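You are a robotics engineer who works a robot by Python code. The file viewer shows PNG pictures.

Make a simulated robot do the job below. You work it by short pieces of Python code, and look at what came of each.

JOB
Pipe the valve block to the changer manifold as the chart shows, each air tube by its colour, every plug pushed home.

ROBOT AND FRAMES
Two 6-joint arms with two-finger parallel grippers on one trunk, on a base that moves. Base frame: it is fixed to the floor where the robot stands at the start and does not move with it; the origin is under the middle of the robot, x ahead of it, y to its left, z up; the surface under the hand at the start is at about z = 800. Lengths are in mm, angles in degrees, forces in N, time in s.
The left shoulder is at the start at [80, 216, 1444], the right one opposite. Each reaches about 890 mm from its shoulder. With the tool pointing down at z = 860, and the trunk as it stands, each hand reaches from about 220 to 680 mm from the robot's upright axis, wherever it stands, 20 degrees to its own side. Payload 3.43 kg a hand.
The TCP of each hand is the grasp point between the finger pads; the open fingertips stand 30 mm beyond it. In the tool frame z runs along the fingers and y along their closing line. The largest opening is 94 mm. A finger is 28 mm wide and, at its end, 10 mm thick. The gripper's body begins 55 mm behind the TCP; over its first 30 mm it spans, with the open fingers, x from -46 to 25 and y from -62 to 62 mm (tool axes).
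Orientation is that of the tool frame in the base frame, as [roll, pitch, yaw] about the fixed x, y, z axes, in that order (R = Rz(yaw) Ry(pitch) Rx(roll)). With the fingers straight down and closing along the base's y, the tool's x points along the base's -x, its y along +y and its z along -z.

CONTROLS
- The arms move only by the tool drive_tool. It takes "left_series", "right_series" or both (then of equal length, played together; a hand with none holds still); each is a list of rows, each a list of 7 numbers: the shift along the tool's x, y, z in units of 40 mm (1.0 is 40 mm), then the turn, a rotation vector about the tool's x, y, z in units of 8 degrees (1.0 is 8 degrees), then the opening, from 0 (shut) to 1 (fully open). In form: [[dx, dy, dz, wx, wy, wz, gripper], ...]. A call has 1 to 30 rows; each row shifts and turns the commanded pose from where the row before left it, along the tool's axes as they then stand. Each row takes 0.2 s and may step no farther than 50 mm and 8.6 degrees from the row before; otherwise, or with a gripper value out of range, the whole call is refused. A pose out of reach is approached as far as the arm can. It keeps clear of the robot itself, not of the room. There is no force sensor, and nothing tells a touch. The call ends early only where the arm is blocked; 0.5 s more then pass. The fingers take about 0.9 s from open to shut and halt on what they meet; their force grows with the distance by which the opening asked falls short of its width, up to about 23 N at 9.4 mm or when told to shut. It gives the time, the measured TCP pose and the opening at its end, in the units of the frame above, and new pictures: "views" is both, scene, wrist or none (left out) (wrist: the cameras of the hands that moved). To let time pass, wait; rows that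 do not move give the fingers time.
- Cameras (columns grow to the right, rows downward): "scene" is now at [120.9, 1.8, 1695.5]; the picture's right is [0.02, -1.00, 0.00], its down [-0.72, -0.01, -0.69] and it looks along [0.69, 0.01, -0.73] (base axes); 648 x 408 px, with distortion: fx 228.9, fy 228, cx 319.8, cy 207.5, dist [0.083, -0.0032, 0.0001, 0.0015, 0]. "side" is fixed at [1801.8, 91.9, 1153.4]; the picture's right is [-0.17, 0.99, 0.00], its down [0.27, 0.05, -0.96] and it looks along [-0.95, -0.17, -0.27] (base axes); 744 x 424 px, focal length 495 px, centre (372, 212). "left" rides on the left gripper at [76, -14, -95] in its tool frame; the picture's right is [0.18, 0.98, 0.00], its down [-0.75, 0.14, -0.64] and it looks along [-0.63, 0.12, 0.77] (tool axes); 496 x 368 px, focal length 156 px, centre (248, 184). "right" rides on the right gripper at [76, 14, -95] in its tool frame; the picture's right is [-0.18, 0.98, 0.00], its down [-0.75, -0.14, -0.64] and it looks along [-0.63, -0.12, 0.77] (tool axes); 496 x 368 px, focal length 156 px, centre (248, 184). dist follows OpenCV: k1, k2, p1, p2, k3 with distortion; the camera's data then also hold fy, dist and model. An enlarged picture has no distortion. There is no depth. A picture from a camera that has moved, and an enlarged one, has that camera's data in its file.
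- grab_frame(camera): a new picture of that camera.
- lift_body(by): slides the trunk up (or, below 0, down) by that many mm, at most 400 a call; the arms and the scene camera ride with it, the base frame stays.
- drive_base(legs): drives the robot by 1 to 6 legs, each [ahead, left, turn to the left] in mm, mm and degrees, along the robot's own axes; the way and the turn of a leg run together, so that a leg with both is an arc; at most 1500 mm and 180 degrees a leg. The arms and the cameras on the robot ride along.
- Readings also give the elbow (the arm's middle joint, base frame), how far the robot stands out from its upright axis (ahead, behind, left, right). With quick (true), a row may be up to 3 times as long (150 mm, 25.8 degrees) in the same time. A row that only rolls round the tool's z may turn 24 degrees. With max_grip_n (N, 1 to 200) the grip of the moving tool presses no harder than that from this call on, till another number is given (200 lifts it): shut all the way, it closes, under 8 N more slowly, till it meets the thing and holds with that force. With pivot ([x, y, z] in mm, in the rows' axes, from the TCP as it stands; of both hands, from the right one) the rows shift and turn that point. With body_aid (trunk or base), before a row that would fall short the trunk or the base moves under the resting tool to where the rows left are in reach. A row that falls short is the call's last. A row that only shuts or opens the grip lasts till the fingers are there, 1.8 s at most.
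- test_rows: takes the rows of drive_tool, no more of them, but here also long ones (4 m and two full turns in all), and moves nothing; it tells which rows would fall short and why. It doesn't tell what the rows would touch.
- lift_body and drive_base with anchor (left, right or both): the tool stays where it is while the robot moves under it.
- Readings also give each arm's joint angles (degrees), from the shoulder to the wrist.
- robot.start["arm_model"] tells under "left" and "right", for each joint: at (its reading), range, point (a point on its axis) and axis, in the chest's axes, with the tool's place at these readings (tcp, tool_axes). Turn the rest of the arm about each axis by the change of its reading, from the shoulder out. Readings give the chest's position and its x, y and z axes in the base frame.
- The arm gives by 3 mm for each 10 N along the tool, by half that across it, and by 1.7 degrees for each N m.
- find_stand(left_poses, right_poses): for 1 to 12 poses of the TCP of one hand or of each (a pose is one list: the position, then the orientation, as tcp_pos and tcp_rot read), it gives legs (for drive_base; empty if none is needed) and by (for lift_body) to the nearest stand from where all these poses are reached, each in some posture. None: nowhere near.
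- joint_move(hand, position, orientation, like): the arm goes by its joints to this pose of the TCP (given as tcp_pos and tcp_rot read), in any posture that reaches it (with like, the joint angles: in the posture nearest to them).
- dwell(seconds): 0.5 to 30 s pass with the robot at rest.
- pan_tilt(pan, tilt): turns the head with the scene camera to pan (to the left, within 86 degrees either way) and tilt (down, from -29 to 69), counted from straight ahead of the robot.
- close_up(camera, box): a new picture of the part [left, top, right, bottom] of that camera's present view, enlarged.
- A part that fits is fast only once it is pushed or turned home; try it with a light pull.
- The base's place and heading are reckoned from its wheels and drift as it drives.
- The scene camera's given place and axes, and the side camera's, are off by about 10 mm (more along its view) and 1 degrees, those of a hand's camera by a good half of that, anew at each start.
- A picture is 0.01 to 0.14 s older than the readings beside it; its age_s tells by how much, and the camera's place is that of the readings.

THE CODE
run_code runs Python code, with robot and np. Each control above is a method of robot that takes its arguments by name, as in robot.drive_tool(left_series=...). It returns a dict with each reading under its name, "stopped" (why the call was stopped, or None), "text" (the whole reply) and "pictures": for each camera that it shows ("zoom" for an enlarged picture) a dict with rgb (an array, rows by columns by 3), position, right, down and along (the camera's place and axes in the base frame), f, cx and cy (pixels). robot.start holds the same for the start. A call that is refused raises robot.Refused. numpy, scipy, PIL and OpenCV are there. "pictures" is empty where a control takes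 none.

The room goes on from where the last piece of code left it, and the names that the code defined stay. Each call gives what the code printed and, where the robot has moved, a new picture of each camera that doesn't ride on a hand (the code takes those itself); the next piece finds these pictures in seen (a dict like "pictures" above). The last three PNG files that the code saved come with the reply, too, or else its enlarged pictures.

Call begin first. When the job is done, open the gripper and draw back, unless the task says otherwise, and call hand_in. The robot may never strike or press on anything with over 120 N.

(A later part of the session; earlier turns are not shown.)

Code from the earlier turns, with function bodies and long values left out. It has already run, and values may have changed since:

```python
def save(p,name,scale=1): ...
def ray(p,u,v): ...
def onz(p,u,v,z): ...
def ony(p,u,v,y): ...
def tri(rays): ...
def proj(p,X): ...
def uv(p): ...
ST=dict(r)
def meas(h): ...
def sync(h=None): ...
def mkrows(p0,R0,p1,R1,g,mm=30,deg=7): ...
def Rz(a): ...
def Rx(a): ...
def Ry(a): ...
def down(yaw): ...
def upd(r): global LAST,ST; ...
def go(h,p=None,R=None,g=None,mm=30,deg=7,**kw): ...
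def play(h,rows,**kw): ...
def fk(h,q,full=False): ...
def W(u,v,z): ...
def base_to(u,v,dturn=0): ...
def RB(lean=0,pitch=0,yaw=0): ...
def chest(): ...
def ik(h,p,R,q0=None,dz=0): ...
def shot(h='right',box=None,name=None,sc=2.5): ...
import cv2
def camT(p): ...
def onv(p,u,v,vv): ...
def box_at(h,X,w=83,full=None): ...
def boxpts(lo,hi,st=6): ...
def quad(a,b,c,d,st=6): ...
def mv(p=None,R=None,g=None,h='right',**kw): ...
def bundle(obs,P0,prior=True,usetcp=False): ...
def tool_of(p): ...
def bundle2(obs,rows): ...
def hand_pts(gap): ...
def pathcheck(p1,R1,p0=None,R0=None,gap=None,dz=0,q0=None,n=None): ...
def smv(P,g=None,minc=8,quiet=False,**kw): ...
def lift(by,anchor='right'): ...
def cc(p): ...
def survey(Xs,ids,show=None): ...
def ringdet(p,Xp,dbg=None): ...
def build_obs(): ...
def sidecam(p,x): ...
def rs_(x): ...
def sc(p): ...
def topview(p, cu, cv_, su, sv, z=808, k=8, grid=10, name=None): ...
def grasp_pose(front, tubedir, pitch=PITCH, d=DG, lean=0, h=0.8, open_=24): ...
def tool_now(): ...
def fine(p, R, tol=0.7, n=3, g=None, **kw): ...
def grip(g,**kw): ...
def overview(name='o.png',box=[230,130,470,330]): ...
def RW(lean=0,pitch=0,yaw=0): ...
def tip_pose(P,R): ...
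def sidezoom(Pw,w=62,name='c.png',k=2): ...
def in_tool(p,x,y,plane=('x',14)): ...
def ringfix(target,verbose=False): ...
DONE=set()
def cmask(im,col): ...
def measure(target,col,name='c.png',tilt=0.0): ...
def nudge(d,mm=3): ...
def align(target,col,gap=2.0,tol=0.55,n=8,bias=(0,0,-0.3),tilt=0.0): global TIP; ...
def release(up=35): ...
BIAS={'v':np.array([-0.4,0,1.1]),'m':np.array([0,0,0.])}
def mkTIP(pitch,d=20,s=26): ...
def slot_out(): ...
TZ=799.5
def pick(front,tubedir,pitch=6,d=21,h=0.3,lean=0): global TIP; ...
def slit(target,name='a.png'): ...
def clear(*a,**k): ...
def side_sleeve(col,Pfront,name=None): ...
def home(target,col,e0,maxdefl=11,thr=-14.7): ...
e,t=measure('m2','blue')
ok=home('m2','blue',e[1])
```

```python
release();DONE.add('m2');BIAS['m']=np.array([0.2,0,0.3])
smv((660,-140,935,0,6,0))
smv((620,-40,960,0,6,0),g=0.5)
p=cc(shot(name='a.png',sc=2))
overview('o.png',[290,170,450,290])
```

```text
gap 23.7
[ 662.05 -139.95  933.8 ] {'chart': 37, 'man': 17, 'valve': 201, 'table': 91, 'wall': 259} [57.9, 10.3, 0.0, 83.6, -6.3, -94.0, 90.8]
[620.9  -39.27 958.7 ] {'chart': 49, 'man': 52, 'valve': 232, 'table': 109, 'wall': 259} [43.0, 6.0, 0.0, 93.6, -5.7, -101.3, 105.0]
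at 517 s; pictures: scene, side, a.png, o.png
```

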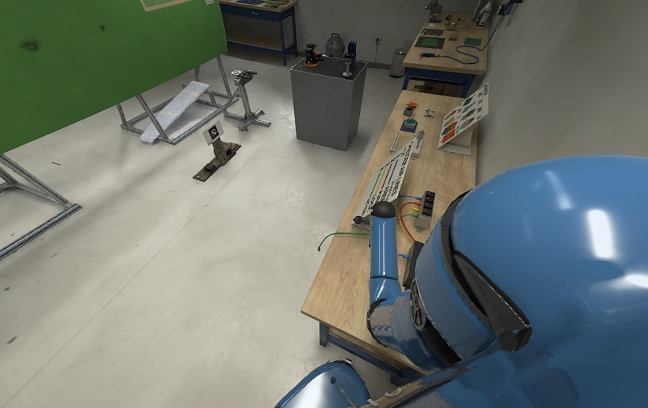

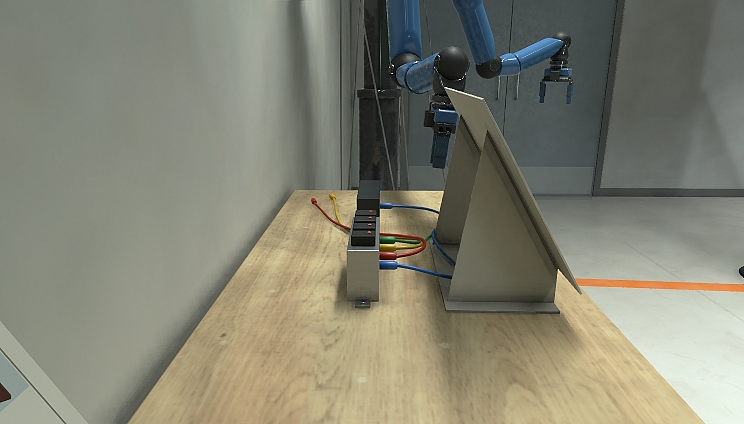

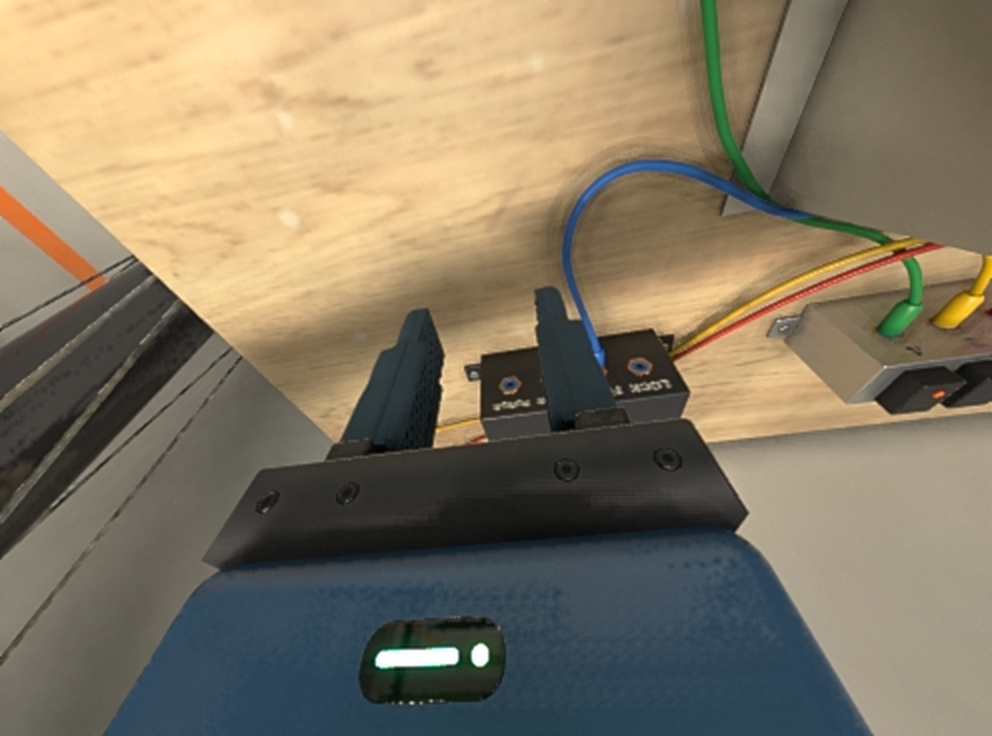

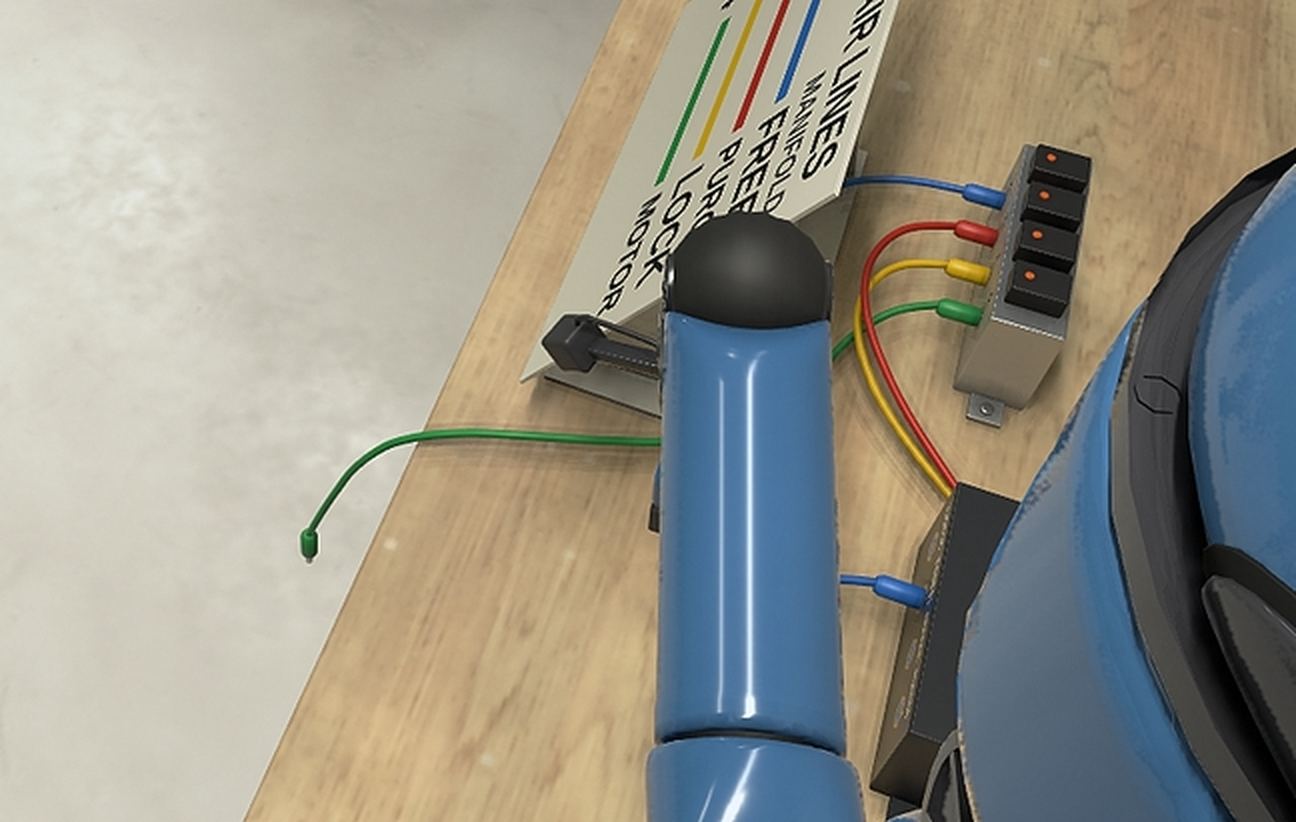

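```python
smv((600,200,930,0,6,0))
p1=cc(shot(name='a.png',sc=2))
smv((680,260,900,0,6,0))
p2=cc(shot(name='b.png',sc=2))
```

```text
[600.03 198.52 931.8 ] {'chart': 64, 'man': 153, 'valve': 297, 'table': 99, 'wall': 259} [15.1, 24.4, 0.0, 62.7, -4.1, -91.3, 134.0]
Traceback (most recent call last):
  File "code89", line 3, in <module>
    smv((680,260,900,0,6,0))
    ~~~^^^^^^^^^^^^^^^^^^^^^
  File "code24", line 17, in smv
    if bad or min(m.values())<minc: raise RuntimeError(f'path refused {P[:3]} {m} {bad}')
                                    ^^^^^^^^^^^^^^^^^^^^^^^^^^^^^^^^^^^^^^^^^^^^^^^^^^^^^
RuntimeError: path refused (680, 260, 900) {'chart': 130, 'man': 366, 'valve': 447, 'table': 69, 'wall': 259} [(np.float64(0.75), [16, 50, 12, -5, -65, 135], 8.8), (np.float64(1.0), [16, 50, 12, -5, -61, 135], 28.0)]
at 519 s; pictures: scene, side, a.png
```

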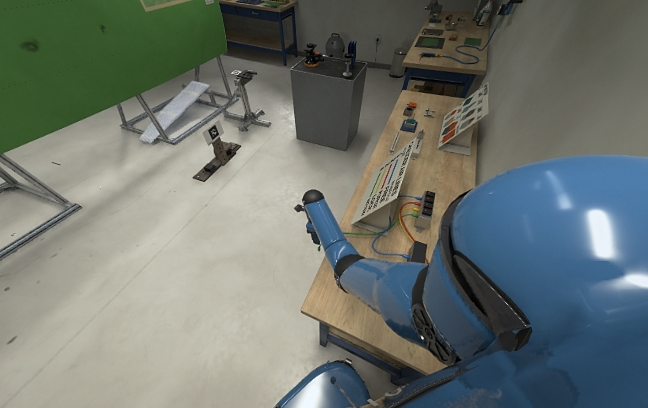

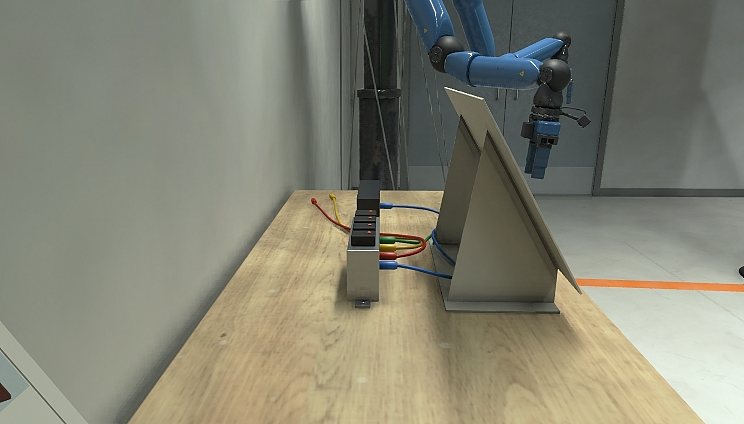

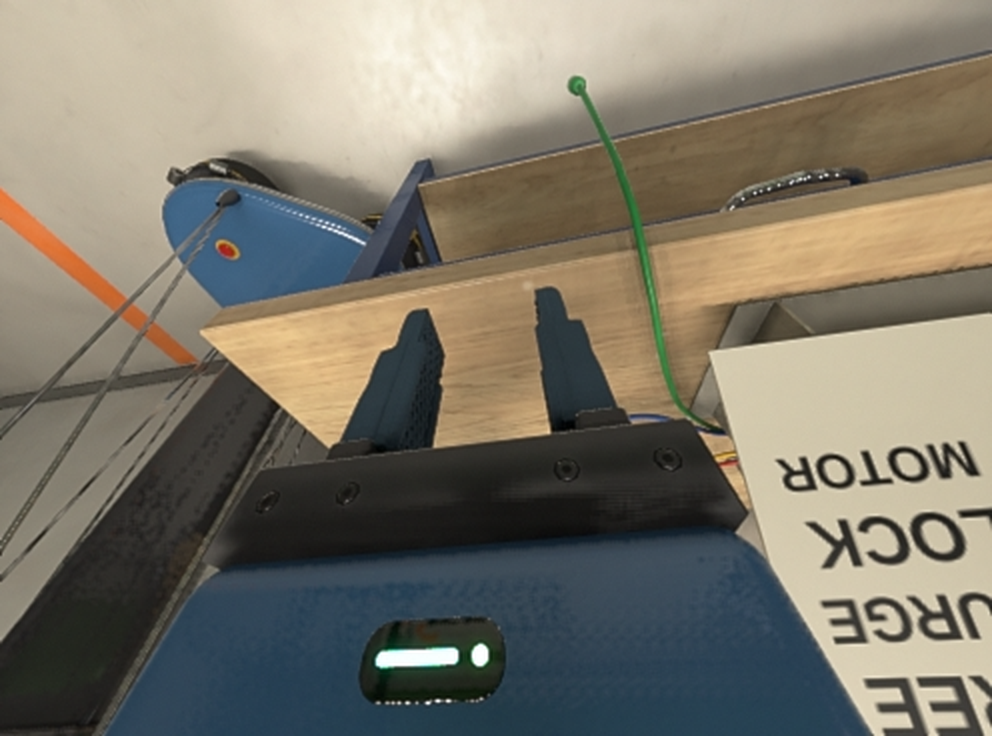

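```python
for dz in (-60,-100,-140):
    print(dz,clear(W(700,210,810),RB(0,6,0),30,dz=dz),clear(W(700,280,880),RB(0,6,0),30,dz=dz))
```

```text
-60 {'q': [21, 47, 12, -5, -58, 130], 'ikerr': 30.8, 'chart': 71, 'man': 340, 'valve': 394, 'table': -21, 'wall': 259} {'q': [16, 54, 12, -5, -65, 135], 'ikerr': 29.7, 'chart': 160, 'man': 408, 'valve': 461, 'table': 49, 'wall': 259}
-100 {'q': [21, 50, 12, -5, -64, 130], 'ikerr': 12.9, 'chart': 71, 'man': 336, 'valve': 394, 'table': -21, 'wall': 259} {'q': [16, 57, 12, -5, -71, 134], 'ikerr': 15.3, 'chart': 160, 'man': 398, 'valve': 461, 'table': 49, 'wall': 259}
-140 {'q': [21, 47, 25, -5, -76, 129], 'ikerr': 0.0, 'chart': 71, 'man': 307, 'valve': 394, 'table': -21, 'wall': 259} {'q': [16, 60, 12, -5, -76, 134], 'ikerr': 2.7, 'chart': 160, 'man': 385, 'valve': 461, 'table': 49, 'wall': 259}
at 519 s; pictures: none, as the robot has not moved
```

```python
print(uv(meas('left')[0]),ST['left_elbow'] if 'left_elbow' in ST else [k for k in ST])
for dz in (-170,-200):
    print(dz,clear(meas('right')[0],meas('right')[1],30,dz=dz),clear(W(690,240,800),RB(0,-10,0),30,dz=dz))
```

```text
[-260.81  516.9  1051.1 ] [-202.3, 197.7, 1165.2]
-170 {'q': [15, 27, 89, -5, -120, 132], 'ikerr': 0.0, 'chart': 145, 'man': 254, 'valve': 447, 'table': 101, 'wall': 259} {'q': [23, 36, 49, 8, -80, 125], 'ikerr': 0.0, 'chart': 83, 'man': 246, 'valve': 405, 'table': -31, 'wall': 259}
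-200 {'q': [15, 29, 92, -5, -125, 131], 'ikerr': 0.0, 'chart': 145, 'man': 243, 'valve': 447, 'table': 101, 'wall': 259} {'q': [23, 35, 56, 8, -86, 126], 'ikerr': 0.0, 'chart': 83, 'man': 227, 'valve': 405, 'table': -31, 'wall': 259}
at 519 s; pictures: none, as the robot has not moved
```

```python
lift(-150,anchor='both')
smv((690,270,890,0,-5,0))
p2=cc(shot(name='b.png',sc=2))
```

```text
!! left hand out of reach, approached as far as the arm can row 1
chest [28.3, -79.8, 1493.6] [600.79 197.5  931.  ] None [15.3, 24.0, 0.0, 65.2, -4.1, -93.4, 133.7]
Traceback (most recent call last):
  File "code92", line 2, in <module>
    smv((690,270,890,0,-5,0))
    ~~~^^^^^^^^^^^^^^^^^^^^^^
  File "code24", line 17, in smv
    if bad or min(m.values())<minc: raise RuntimeError(f'path refused {P[:3]} {m} {bad}')
                                    ^^^^^^^^^^^^^^^^^^^^^^^^^^^^^^^^^^^^^^^^^^^^^^^^^^^^^
RuntimeError: path refused (690, 270, 890) {'chart': 131, 'man': 352, 'valve': 444, 'table': 59, 'wall': 260} [(np.float64(0.75), [18, 50, 12, 2, -60, 130], 0.7), (np.float64(1.0), [19, 49, 12, 4, -55, 128], 19.9)]
at 520 s; pictures: scene, side
```

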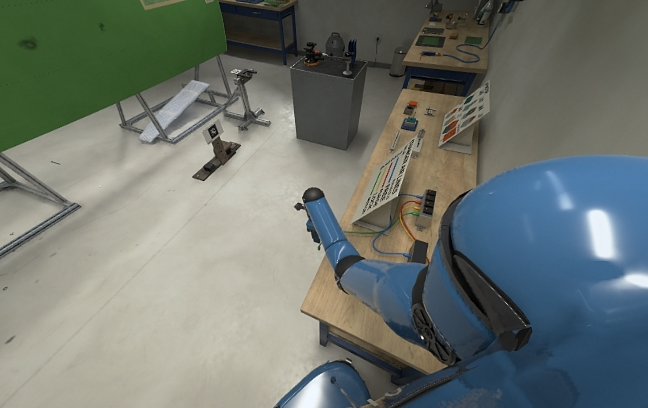

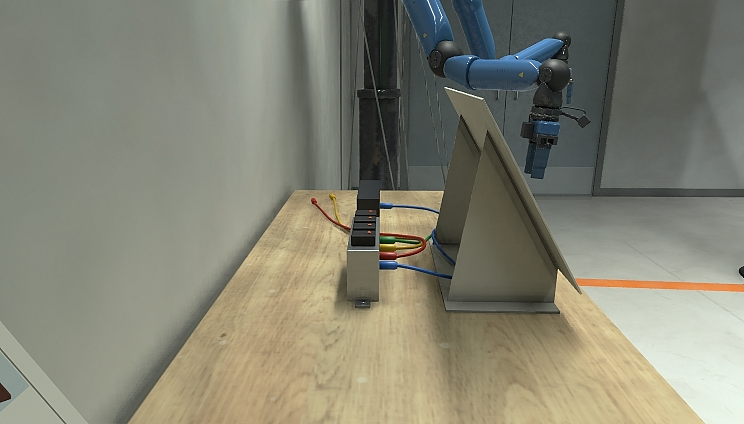

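```python
lift(-140,anchor='right')
smv((690,270,890,0,-5,0))
p2=cc(shot(name='b.png',sc=2))
```

```text
!! right hand out of reach, approached as far as the arm can row 1
chest [27.7, -80.5, 1380.9] [601.   198.88 933.4 ] None [15.2, 24.9, 0.0, 84.0, -4.4, -113.0, 132.2]
[686.92 268.49 889.9 ] {'chart': 132, 'man': 277, 'valve': 445, 'table': 59, 'wall': 260} [18.7, 41.4, 0.0, 48.0, 3.5, -86.3, 130.3]
at 524 s; pictures: scene, side, b.png
```

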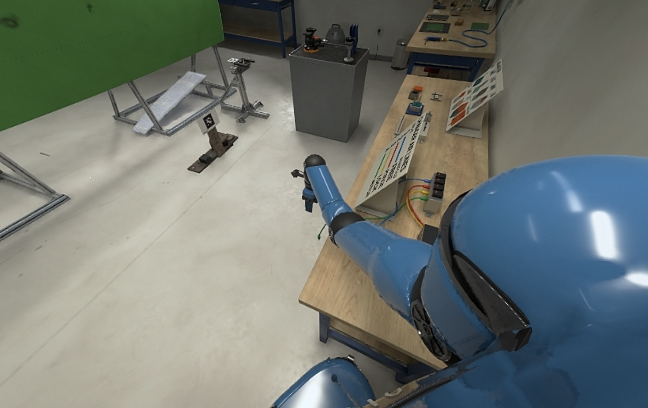

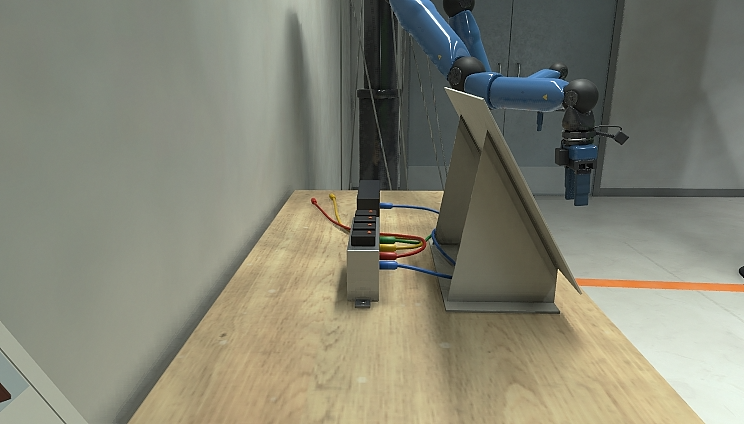

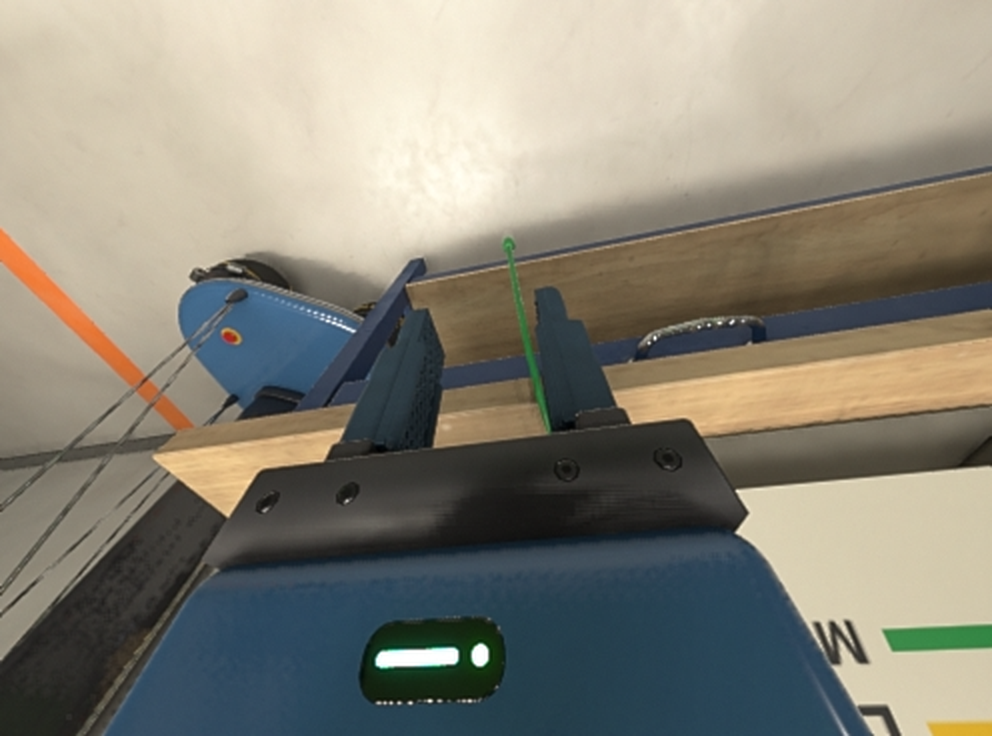

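```python
def curvepix(p,col):
    im=cv2.resize(p['rgb'],None,fx=3,fy=3,interpolation=cv2.INTER_CUBIC)
    m=cmask(im,col).astype(np.uint8);n,lab,st,_=cv2.connectedComponentsWithStats(m)
    i=1+np.argmax(st[1:,3]);ys,xs=np.nonzero(lab==i)
    return np.array([[(xs[ys==y].mean()+.5)/3,(y+.5)/3] for y in np.unique(ys)])
c1=curvepix(p1,'green');c2=curvepix(p2,'green');print(c1[[0,-1]],c2[[0,-1]])
r1=[ray(p1,*c) for c in c1]
for c in c2[4::16]:
    o,d=ray(p2,*c);best=None
    for o1,d1 in r1:
        n=np.cross(d,d1);dist=abs((o1-o)@n)/np.linalg.norm(n)
        if best is None or dist<best[0]:
            t=np.cross(o1-o,d1)@n/(n@n);best=(dist,o+d*t)
    print(np.round(c,1),round(best[0],2),np.round(uv(best[1])))
```

```text
[[288.67  38.5 ]
 [351.67 211.83]] [[348.33 263.17]
 [241.77 367.83]]
[348.3 264.5] 26.03 [1002. -403.  640.]
[316.3 269.8] 0.34 [788. -44. 816.]
[291.5 275.2] 0.25 [724.  73. 874.]
[261.2 280.5] 0.03 [686. 154. 913.]
[250.2 285.8] 0.02 [677. 173. 925.]
[258.1 291.2] 0.15 [682. 159. 925.]
[244.  296.5] 0.07 [672. 180. 936.]
[243.3 301.8] 0.02 [672. 180. 940.]
[243.3 307.2] 0.09 [672. 179. 943.]
[243.5 312.5] 0.08 [672. 178. 947.]
[243.5 317.8] 0.02 [672. 179. 951.]
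[243.5 323.2] 0.15 [673. 181. 954.]
[248.8 328.5] 0.34 [677. 178. 957.]
[243.5 333.8] 1.02 [674. 184. 961.]
[243.5 339.2] 3.48 [674. 185. 964.]
[243.3 344.5] 5.75 [674. 186. 967.]
[246.8 349.8] 9.2 [676. 185. 970.]
[242.1 355.2] 9.62 [674. 189. 973.]
[241.9 360.5] 11.56 [674. 191. 975.]
[241.6 365.8] 13.33 [675. 192. 977.]
at 524 s; pictures: none, as the robot has not moved
```

```python
def curvepix(p,col,ymax=213):
    im=cv2.resize(p['rgb'][:ymax],None,fx=3,fy=3,interpolation=cv2.INTER_CUBIC)
    m=cmask(im,col).astype(np.uint8);n,lab,st,_=cv2.connectedComponentsWithStats(m)
    i=1+np.argmax(st[1:,3]);ys,xs=np.nonzero(lab==i)
    return np.array([[(xs[ys==y].mean()+.5)/3,(y+.5)/3] for y in np.unique(ys)])
c2=curvepix(p2,'green');print(c2[[0,-1]])
for c in c2[8::20]:
    o,d=ray(p2,*c);best=None
    for o1,d1 in r1:
        n=np.cross(d,d1);dist=abs((o1-o)@n)/np.linalg.norm(n)
        if best is None or dist<best[0]:
            t=np.cross(o1-o,d1)@n/(n@n);best=(dist,o+d*t)
    print(np.round(c,1),round(best[0],2),np.round(uv(best[1])))
```

```text
[[254.17 118.83]
 [275.56 212.83]]
[254.3 121.5] 0.08 [701. 245. 614.]
[255.2 128.2] 0.5 [701. 236. 636.]
[256.3 134.8] 0.25 [701. 231. 666.]
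[257.5 141.5] 0.19 [702. 225. 688.]
[270.2 148.2] 0.18 [728. 190. 650.]
[271.9 154.8] 0.24 [728. 182. 670.]
[276.5 161.5] 0.2 [737. 163. 669.]
[278.3 168.2] 0.12 [738. 154. 685.]
[288.5 174.8] 0.3 [768. 100. 637.]
[281.3 181.5] 0.15 [739. 136. 712.]
[283.  188.2] 0.07 [741. 126. 722.]
[285.2 194.8] 0.24 [743. 113. 730.]
[287.  201.5] 0.17 [745. 100. 738.]
[278.5 208.2] 0.06 [722. 135. 789.]
at 524 s; pictures: none, as the robot has not moved
```

```python
im=p2['rgb'].astype(float);gs=im[...,1]-np.maximum(im[...,0],im[...,2])
for y in range(122,212,6):
    xs=np.arange(248,280);w=np.clip(gs[y,xs]-15,0,None)
    if w.sum()<1: continue
    c=((xs*w).sum()/w.sum()+.5,y+.5)
    o,d=ray(p2,*c);best=None
    for o1,d1 in r1:
        n=np.cross(d,d1);dist=abs((o1-o)@n)/np.linalg.norm(n)
        if best is None or dist<best[0]:
            t=np.cross(o1-o,d1)@n/(n@n);best=(dist,o+d*t)
    print(np.round(c,1),round(best[0],2),np.round(uv(best[1])))
```

```text
[254.2 122.5] 0.11 [700. 243. 615.]
[255.3 128.5] 0.54 [701. 237. 641.]
[256.3 134.5] 0.13 [702. 231. 665.]
[257.4 140.5] 0.09 [702. 226. 685.]
[258.4 146.5] 0.18 [702. 220. 703.]
[259.6 152.5] 0.17 [703. 215. 720.]
[261.  158.5] 0.33 [704. 209. 734.]
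[262.  164.5] 0.14 [704. 204. 747.]
[263.2 170.5] 0.02 [705. 198. 758.]
[264.7 176.5] 0.1 [706. 193. 769.]
[266.2 182.5] 0.11 [707. 186. 778.]
[267.6 188.5] 0.08 [708. 180. 787.]
[269.3 194.5] 0.17 [709. 172. 793.]
[270.5 200.5] 0.08 [709. 165. 800.]
[272.4 206.5] 0.06 [711. 156. 805.]
at 524 s; pictures: none, as the robot has not moved
```

```python
for dz in (0,-30,-60):
    print(dz,clear(W(707,193,787),RW(8,0,0),30,dz=dz))
smv((707,200,860,RW(8,0,0)),g=0.33)
p2=cc(shot(name='b.png',sc=2))
```

```text
0 {'q': [23, 37, 37, -5, -68, 128], 'ikerr': 0.0, 'chart': 48, 'man': 271, 'valve': 374, 'table': -46, 'wall': 260}
-30 {'q': [23, 34, 48, -5, -76, 127], 'ikerr': 0.0, 'chart': 48, 'man': 249, 'valve': 374, 'table': -46, 'wall': 260}
-60 {'q': [23, 32, 56, -5, -82, 127], 'ikerr': 0.0, 'chart': 48, 'man': 230, 'valve': 374, 'table': -46, 'wall': 260}
[709.22 199.42 860.5 ] {'chart': 79, 'man': 268, 'valve': 382, 'table': 26, 'wall': 260} [22.6, 32.9, 0.0, 57.5, -4.5, -83.7, 126.8]
at 525 s; pictures: scene, side, b.png
```

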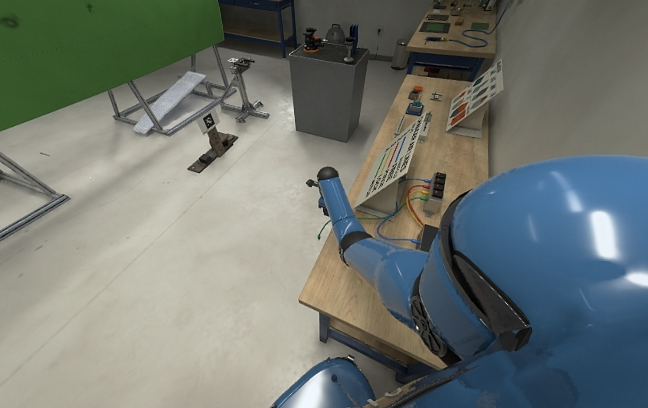

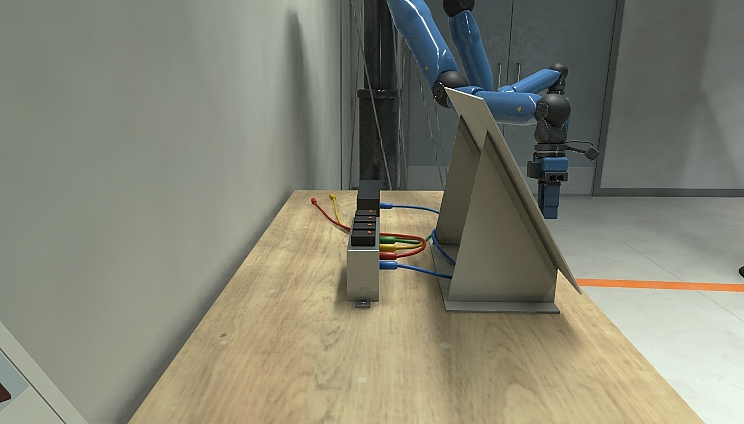

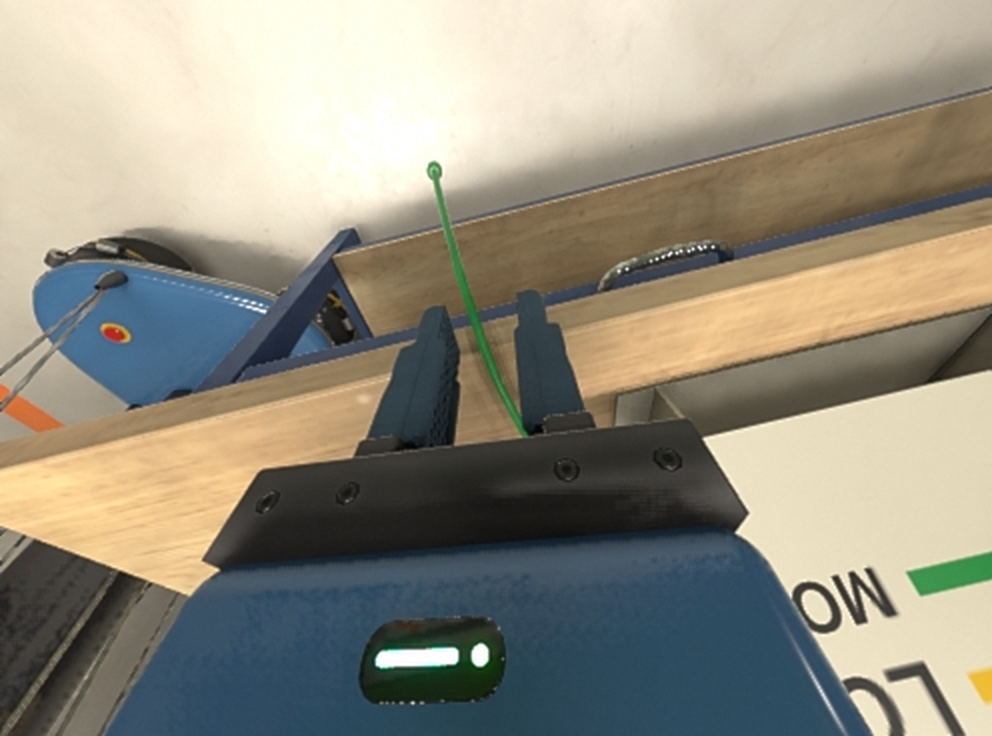

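```python
def onplane(p,px,z=TZ):
    o,d=ray(p,*px);return uv(o+d*(z-o[2])/d[2])
print(onplane(p2,(300,160)),onplane(p2,(450,121)),onplane(p2,(100,210)))
R=RW(8,10,0)
smv((706,199,820,R),minc=-100,mm=10)
smv((705,197,788,R),minc=-100,mm=6)
p2=cc(shot(name='b.png',sc=2))
```

```text
[783.34 164.74 799.5 ] [969.86 168.5  799.5 ] [526.54 162.53 799.5 ]
[706.89 200.68 818.8 ] {'chart': 72, 'man': 280, 'valve': 384, 'table': -15, 'wall': 260} [19.5, 42.2, 0.0, 32.9, -13.2, -76.0, 133.7]
Traceback (most recent call last):
  File "code98", line 6, in <module>
    smv((705,197,788,R),minc=-100,mm=6)
    ~~~^^^^^^^^^^^^^^^^^^^^^^^^^^^^^^^^
  File "code24", line 17, in smv
    if bad or min(m.values())<minc: raise RuntimeError(f'path refused {P[:3]} {m} {bad}')
                                    ^^^^^^^^^^^^^^^^^^^^^^^^^^^^^^^^^^^^^^^^^^^^^^^^^^^^^
RuntimeError: path refused (705, 197, 788) {'chart': 63, 'man': 314, 'valve': 389, 'table': -47, 'wall': 260} [(np.float64(1.0), [20, 49, 12, -14, -62, 137], 2.5)]
at 526 s; pictures: scene, side
```

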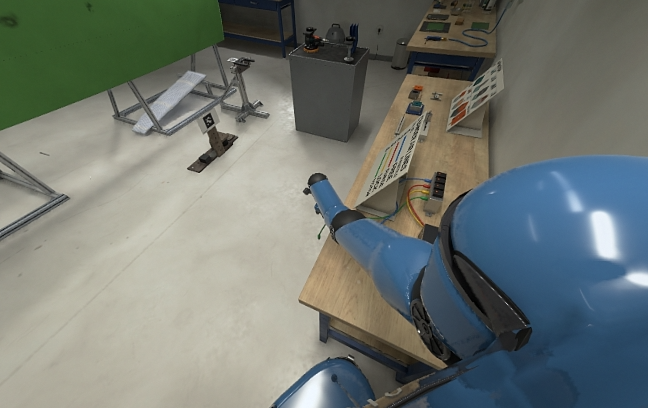

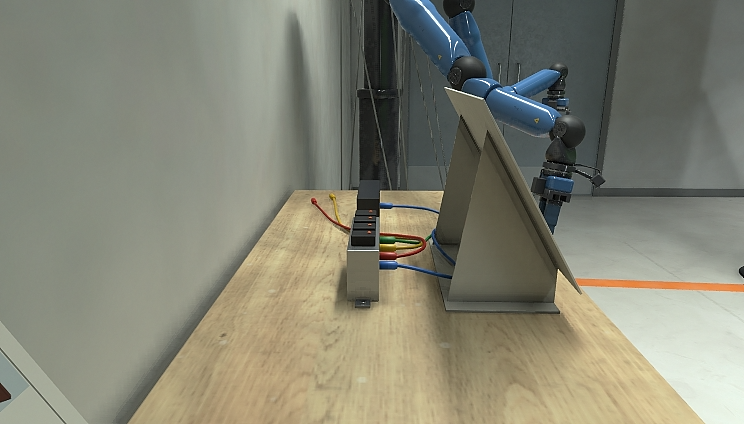

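```python
R=RW(10,5,0)
smv((704,194,788,R),minc=-100,mm=6)
p2=cc(shot(name='b.png',sc=2))
print(grip(0.0,max_grip_n=12))
p2=cc(shot(name='a.png',sc=2))
```

```text
[705.26 193.35 787.  ] {'chart': 56, 'man': 283, 'valve': 382, 'table': -47, 'wall': 260} [20.8, 37.8, 0.0, 35.4, -11.0, -68.8, 132.2]
9.7
at 530 s; pictures: scene, side, b.png, a.png
```

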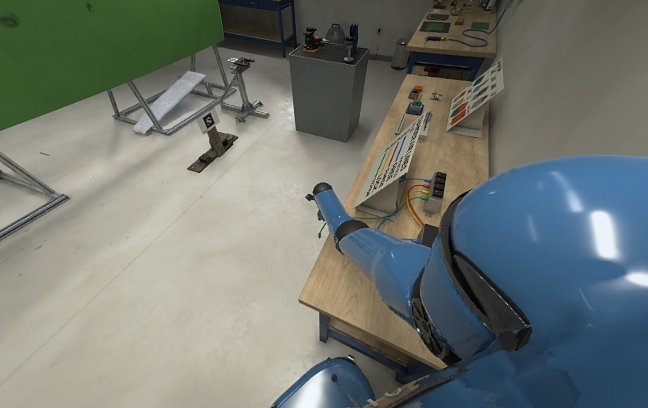

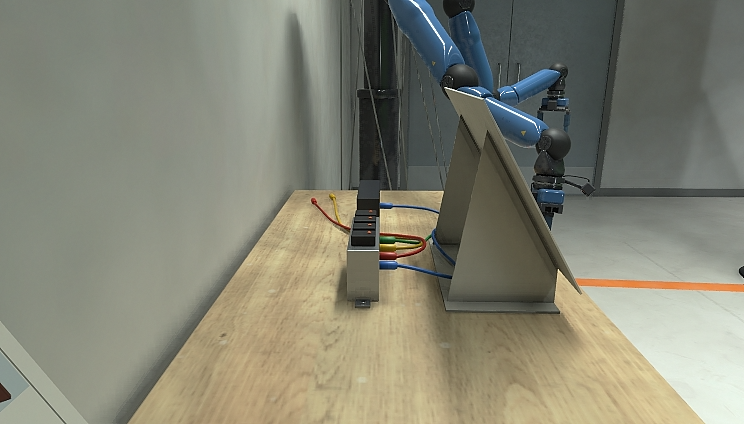

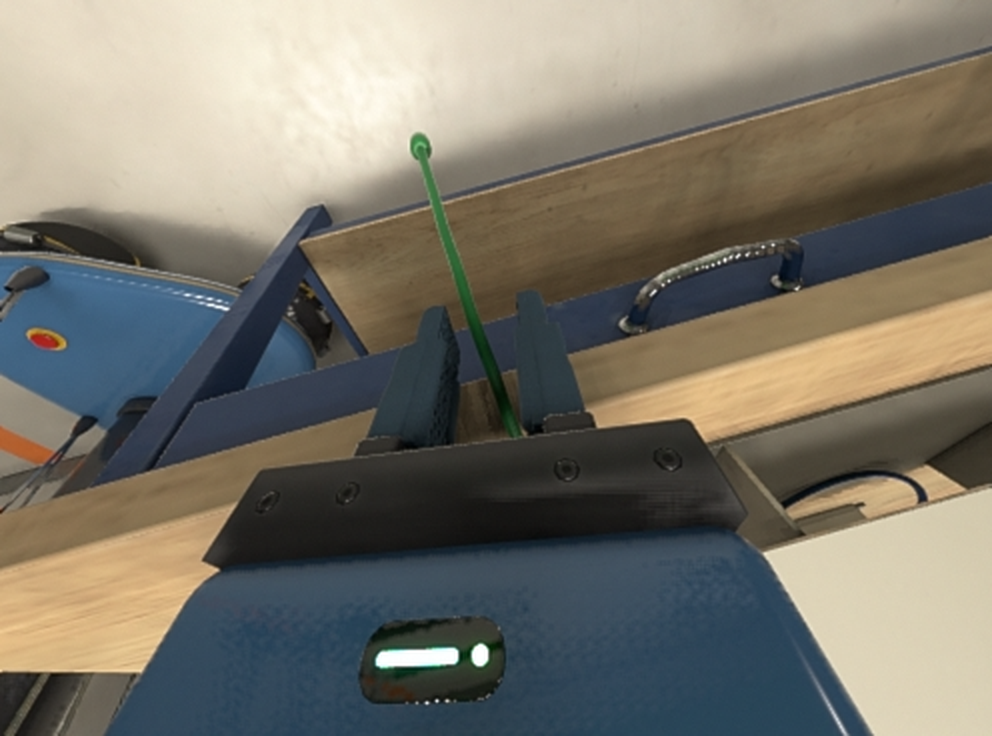

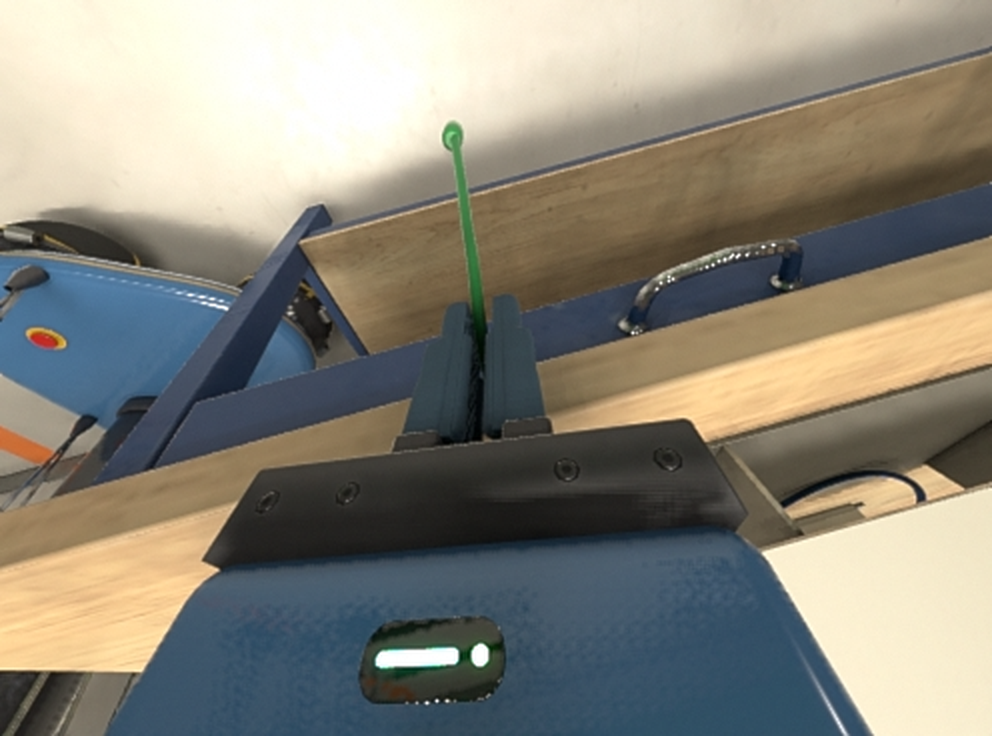

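```python
smv((695,196,850,RW(8,0,0)),minc=-100,mm=10)
smv((660,165,905,RB(0,-18,15)),mm=12)
lift(110)
smv((635,115,955,RB(0,-30,35)),mm=12)
p2=cc(shot(name='a.png',sc=2))
overview('o.png',[260,160,440,290]);print(ST['right_finger_gap'])
```

```text
[693.07 195.01 851.8 ] {'chart': 61, 'man': 263, 'valve': 382, 'table': -14, 'wall': 260} [21.9, 29.8, 0.0, 61.7, -4.6, -85.0, 127.4]
[660.01 165.37 905.3 ] {'chart': 67, 'man': 227, 'valve': 359, 'table': 46, 'wall': 259} [31.0, 23.0, 0.0, 80.8, 17.8, -99.3, 106.4]
chest [28.6, -81.7, 1487.6] [659.97 165.78 905.  ] None [31.0, 24.0, 0.0, 59.6, 17.8, -80.1, 100.3]
[631.87 114.34 955.2 ] {'chart': 45, 'man': 243, 'valve': 335, 'table': 89, 'wall': 258} [39.9, 19.6, 0.0, 72.2, 29.5, -99.1, 77.3]
9.7
at 542 s; pictures: scene, side, a.png, o.png
```

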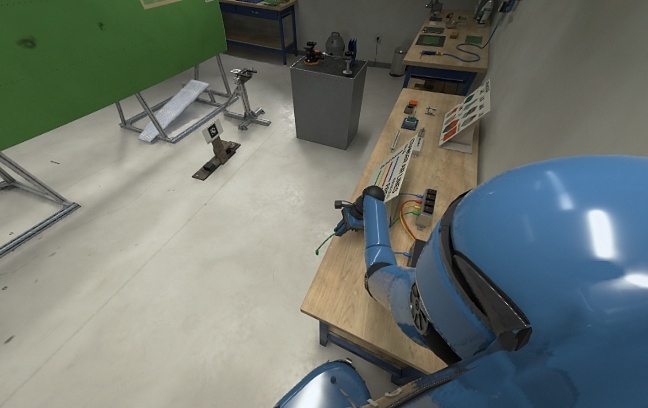

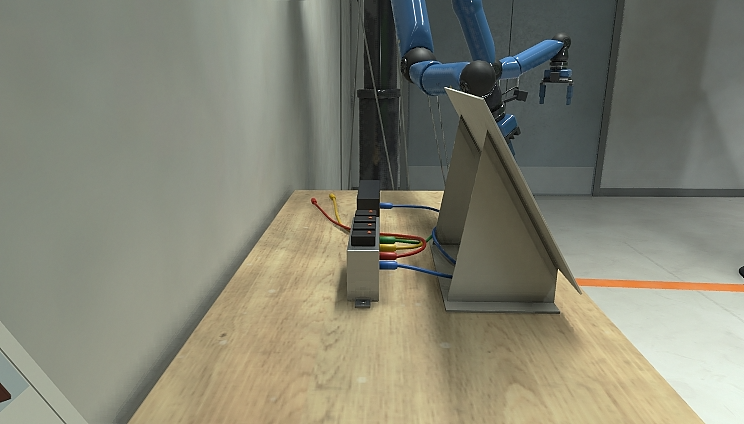

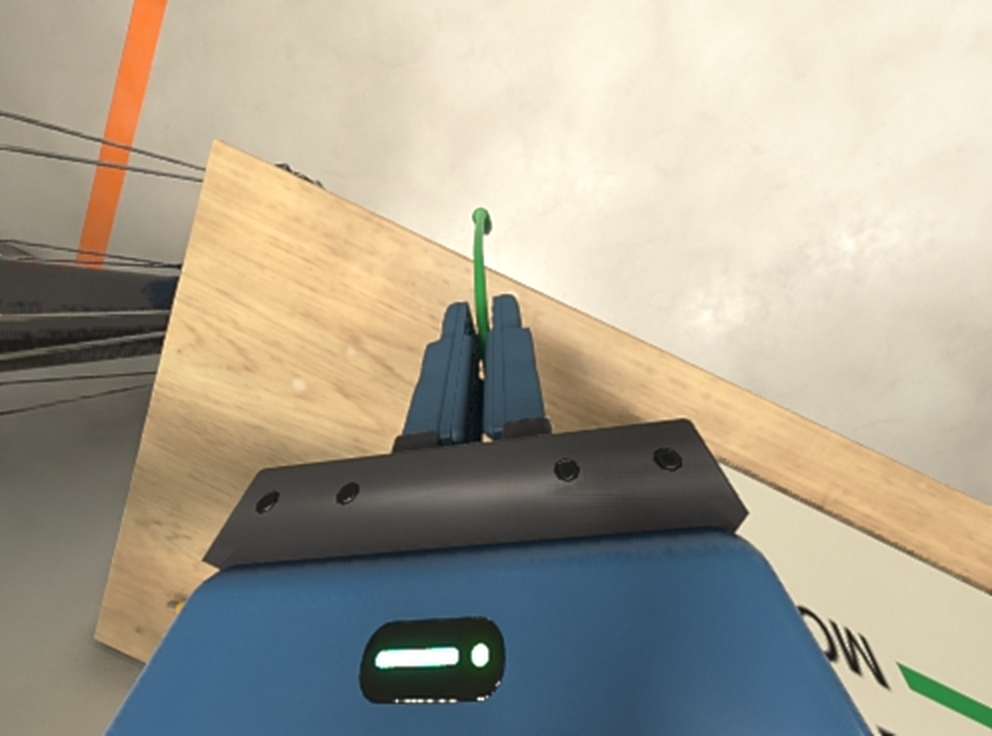

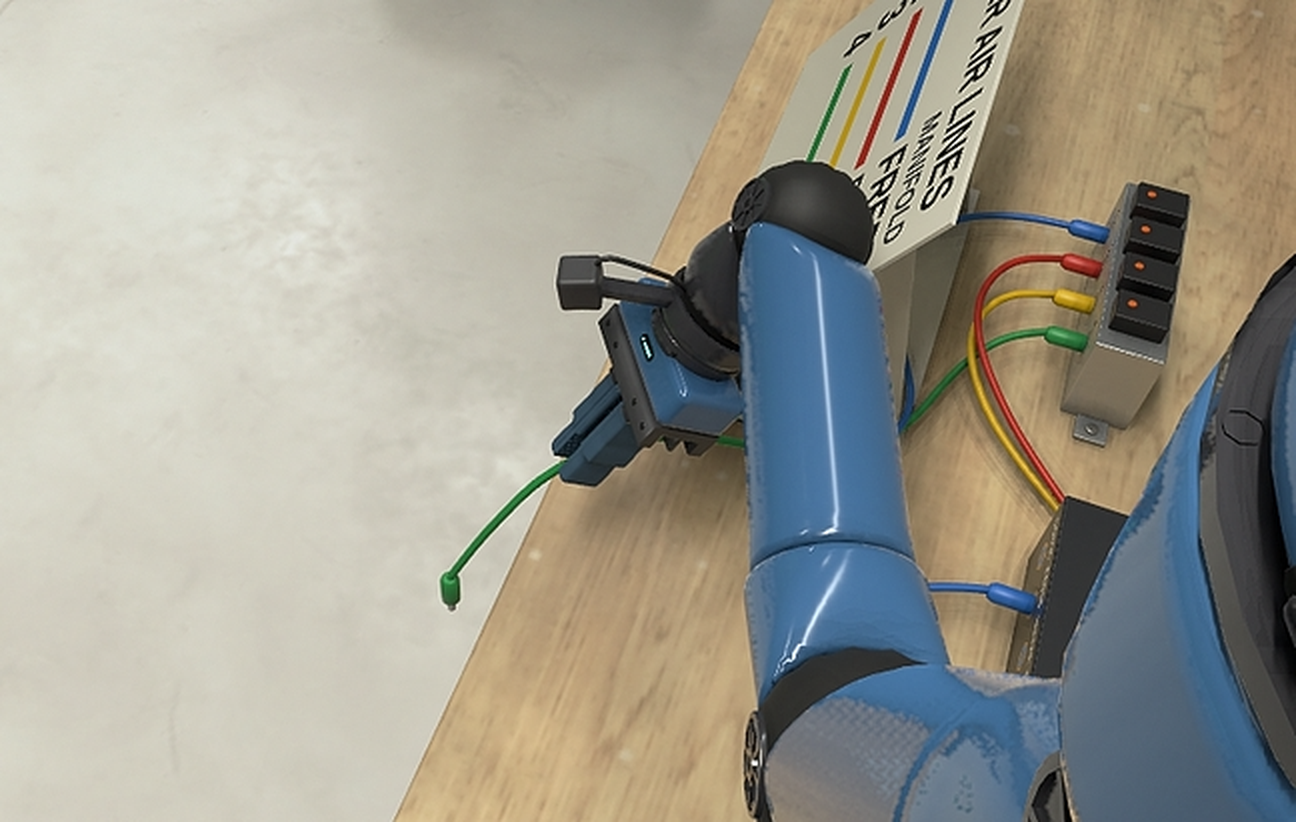

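```python
po=overview('o.png',[260,160,440,290])
def tri(ra,rb):
    (o,d),(o1,d1)=ra,rb;n=np.cross(d,d1);t=np.cross(o1-o,d1)@n/(n@n);return uv(o+d*t),abs((o1-o)@n)/np.linalg.norm(n)
print(tri(ray(p2,240.5,109),ray(po,225,295)))
p0,R0=meas('right');q=None
for P in [(600,75,985,0,-25,70),(575,30,980,0,-22,105),(565,-15,975,0,-20,135),(580,0,910,0,-25,135),(595,15,850,0,-30,135)]:
    p=W(*P[:3]);R=RB(*P[3:]);m,bad,q=pathcheck(p,R,p0,R0,q0=q);print(P,m,bad,q);p0,R0=p,R
```

```text
(array([573.18, 193.27, 804.01]), np.float64(0.6612998751496212))
(600, 75, 985, 0, -25, 70) {'chart': 53, 'man': 229, 'valve': 343, 'table': 132, 'wall': 258} [(np.float64(1.0), [38, 19, 80, 18, -117, 47], 0.0)] [  38.   19.    0.   80.   18. -117.   47.]
(575, 30, 980, 0, -22, 105) {'chart': 77, 'man': 201, 'valve': 348, 'table': 147, 'wall': 258} [(np.float64(0.33), [37, 18, 82, 14, -120, 35], 0.0), (np.float64(0.67), [36, 16, 84, 9, -122, 23], 0.0), (np.float64(1.0), [36, 14, 87, 4, -123, 10], 0.0)] [  36.   14.    0.   87.    4. -123.   10.]
(565, -15, 975, 0, -20, 135) {'chart': 87, 'man': 152, 'valve': 338, 'table': 143, 'wall': 258} [(np.float64(0.33), [35, 13, 89, 0, -123, -2], 0.0), (np.float64(0.67), [35, 11, 91, -5, -122, -13], 0.0), (np.float64(1.0), [36, 8, 94, -8, -121, -25], 0.0)] [  36.    8.    0.   94.   -8. -121.  -25.]
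(580, 0, 910, 0, -25, 135) {'chart': 72, 'man': 147, 'valve': 312, 'table': 77, 'wall': 258} [(np.float64(0.5), [35, 11, 85, -9, -116, -23], 0.0)] [  34.   14.    0.   73.   -9. -111.  -21.]
(595, 15, 850, 0, -30, 135) {'chart': 54, 'man': 155, 'valve': 301, 'table': 18, 'wall': 258} [] [ 32.  27.   0.  41.  -9. -97. -17.]
at 543 s; pictures: o.png
```

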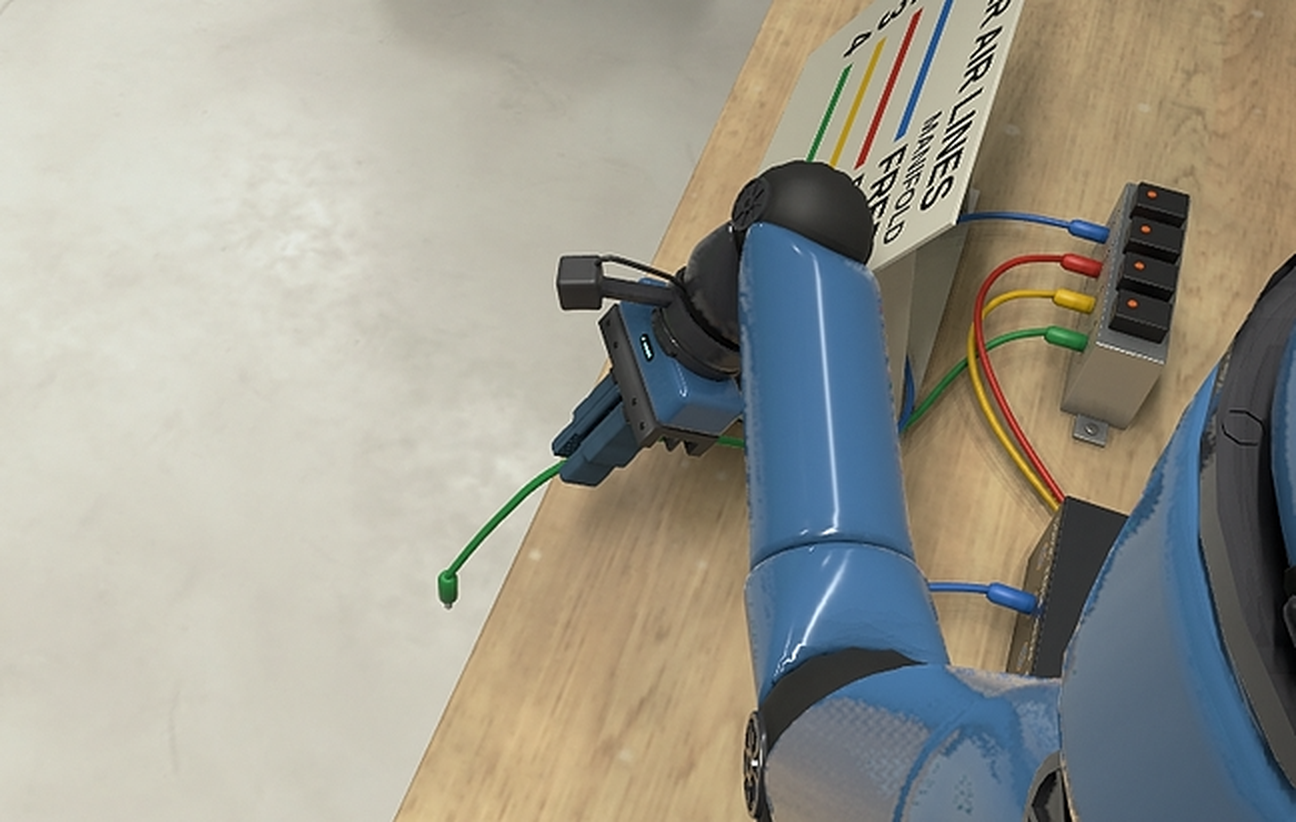

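```python
lift(16)
smv((635,100,993,0,-30,33),mm=10)
smv((615,45,993,0,-30,40),mm=10)
p2=cc(shot(name='a.png',sc=2))
p0,R0=meas('right');q=None
for P in [(600,35,975,-5,-22,75),(590,15,950,-10,-16,110),(580,-5,935,-5,-16,140),(595,15,885,0,-22,140),(605,25,845,0,-25,140)]:
    p=W(*P[:3]);R=RB(*P[3:]);m,bad,q=pathcheck(p,R,p0,R0,q0=q);print(P,m,bad,q);p0,R0=p,R
```

```text
chest [28.6, -82.0, 1506.2] [633.32 115.94 954.7 ] None [39.9, 20.2, 0.0, 68.0, 29.2, -96.0, 75.6]
[635.06  98.88 992.4 ] {'chart': 48, 'man': 245, 'valve': 338, 'table': 141, 'wall': 258} [41.9, 18.7, 0.0, 77.0, 29.7, -103.1, 79.2]
[614.69  43.73 994.3 ] {'chart': 35, 'man': 205, 'valve': 323, 'table': 160, 'wall': 258} [47.2, 14.7, 0.0, 83.3, 28.2, -110.5, 69.0]
(600, 35, 975, -5, -22, 75) {'chart': 39, 'man': 201, 'valve': 328, 'table': 141, 'wall': 258} [(np.float64(0.67), [42, 17, 79, 16, -115, 49], 0.0), (np.float64(1.0), [39, 18, 78, 10, -116, 39], 0.0)] [  39.   18.    0.   78.   10. -116.   39.]
(590, 15, 950, -10, -16, 110) {'chart': 69, 'man': 172, 'valve': 331, 'table': 116, 'wall': 258} [(np.float64(0.33), [37, 17, 78, 3, -115, 27], 0.0)] [  33.   13.    0.   81.   -8. -111.    6.]
(580, -5, 935, -5, -16, 140) {'chart': 85, 'man': 147, 'valve': 326, 'table': 102, 'wall': 258} [] [  33.    7.    0.   86.  -11. -106.  -25.]
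(595, 15, 885, 0, -22, 140) {'chart': 60, 'man': 154, 'valve': 308, 'table': 52, 'wall': 258} [] [ 32.  18.   0.  61.  -9. -99. -23.]
(605, 25, 845, 0, -25, 140) {'chart': 49, 'man': 165, 'valve': 304, 'table': 12, 'wall': 258} [] [ 31.  28.   0.  35.  -9. -87. -20.]
at 548 s; pictures: scene, side, a.png
```

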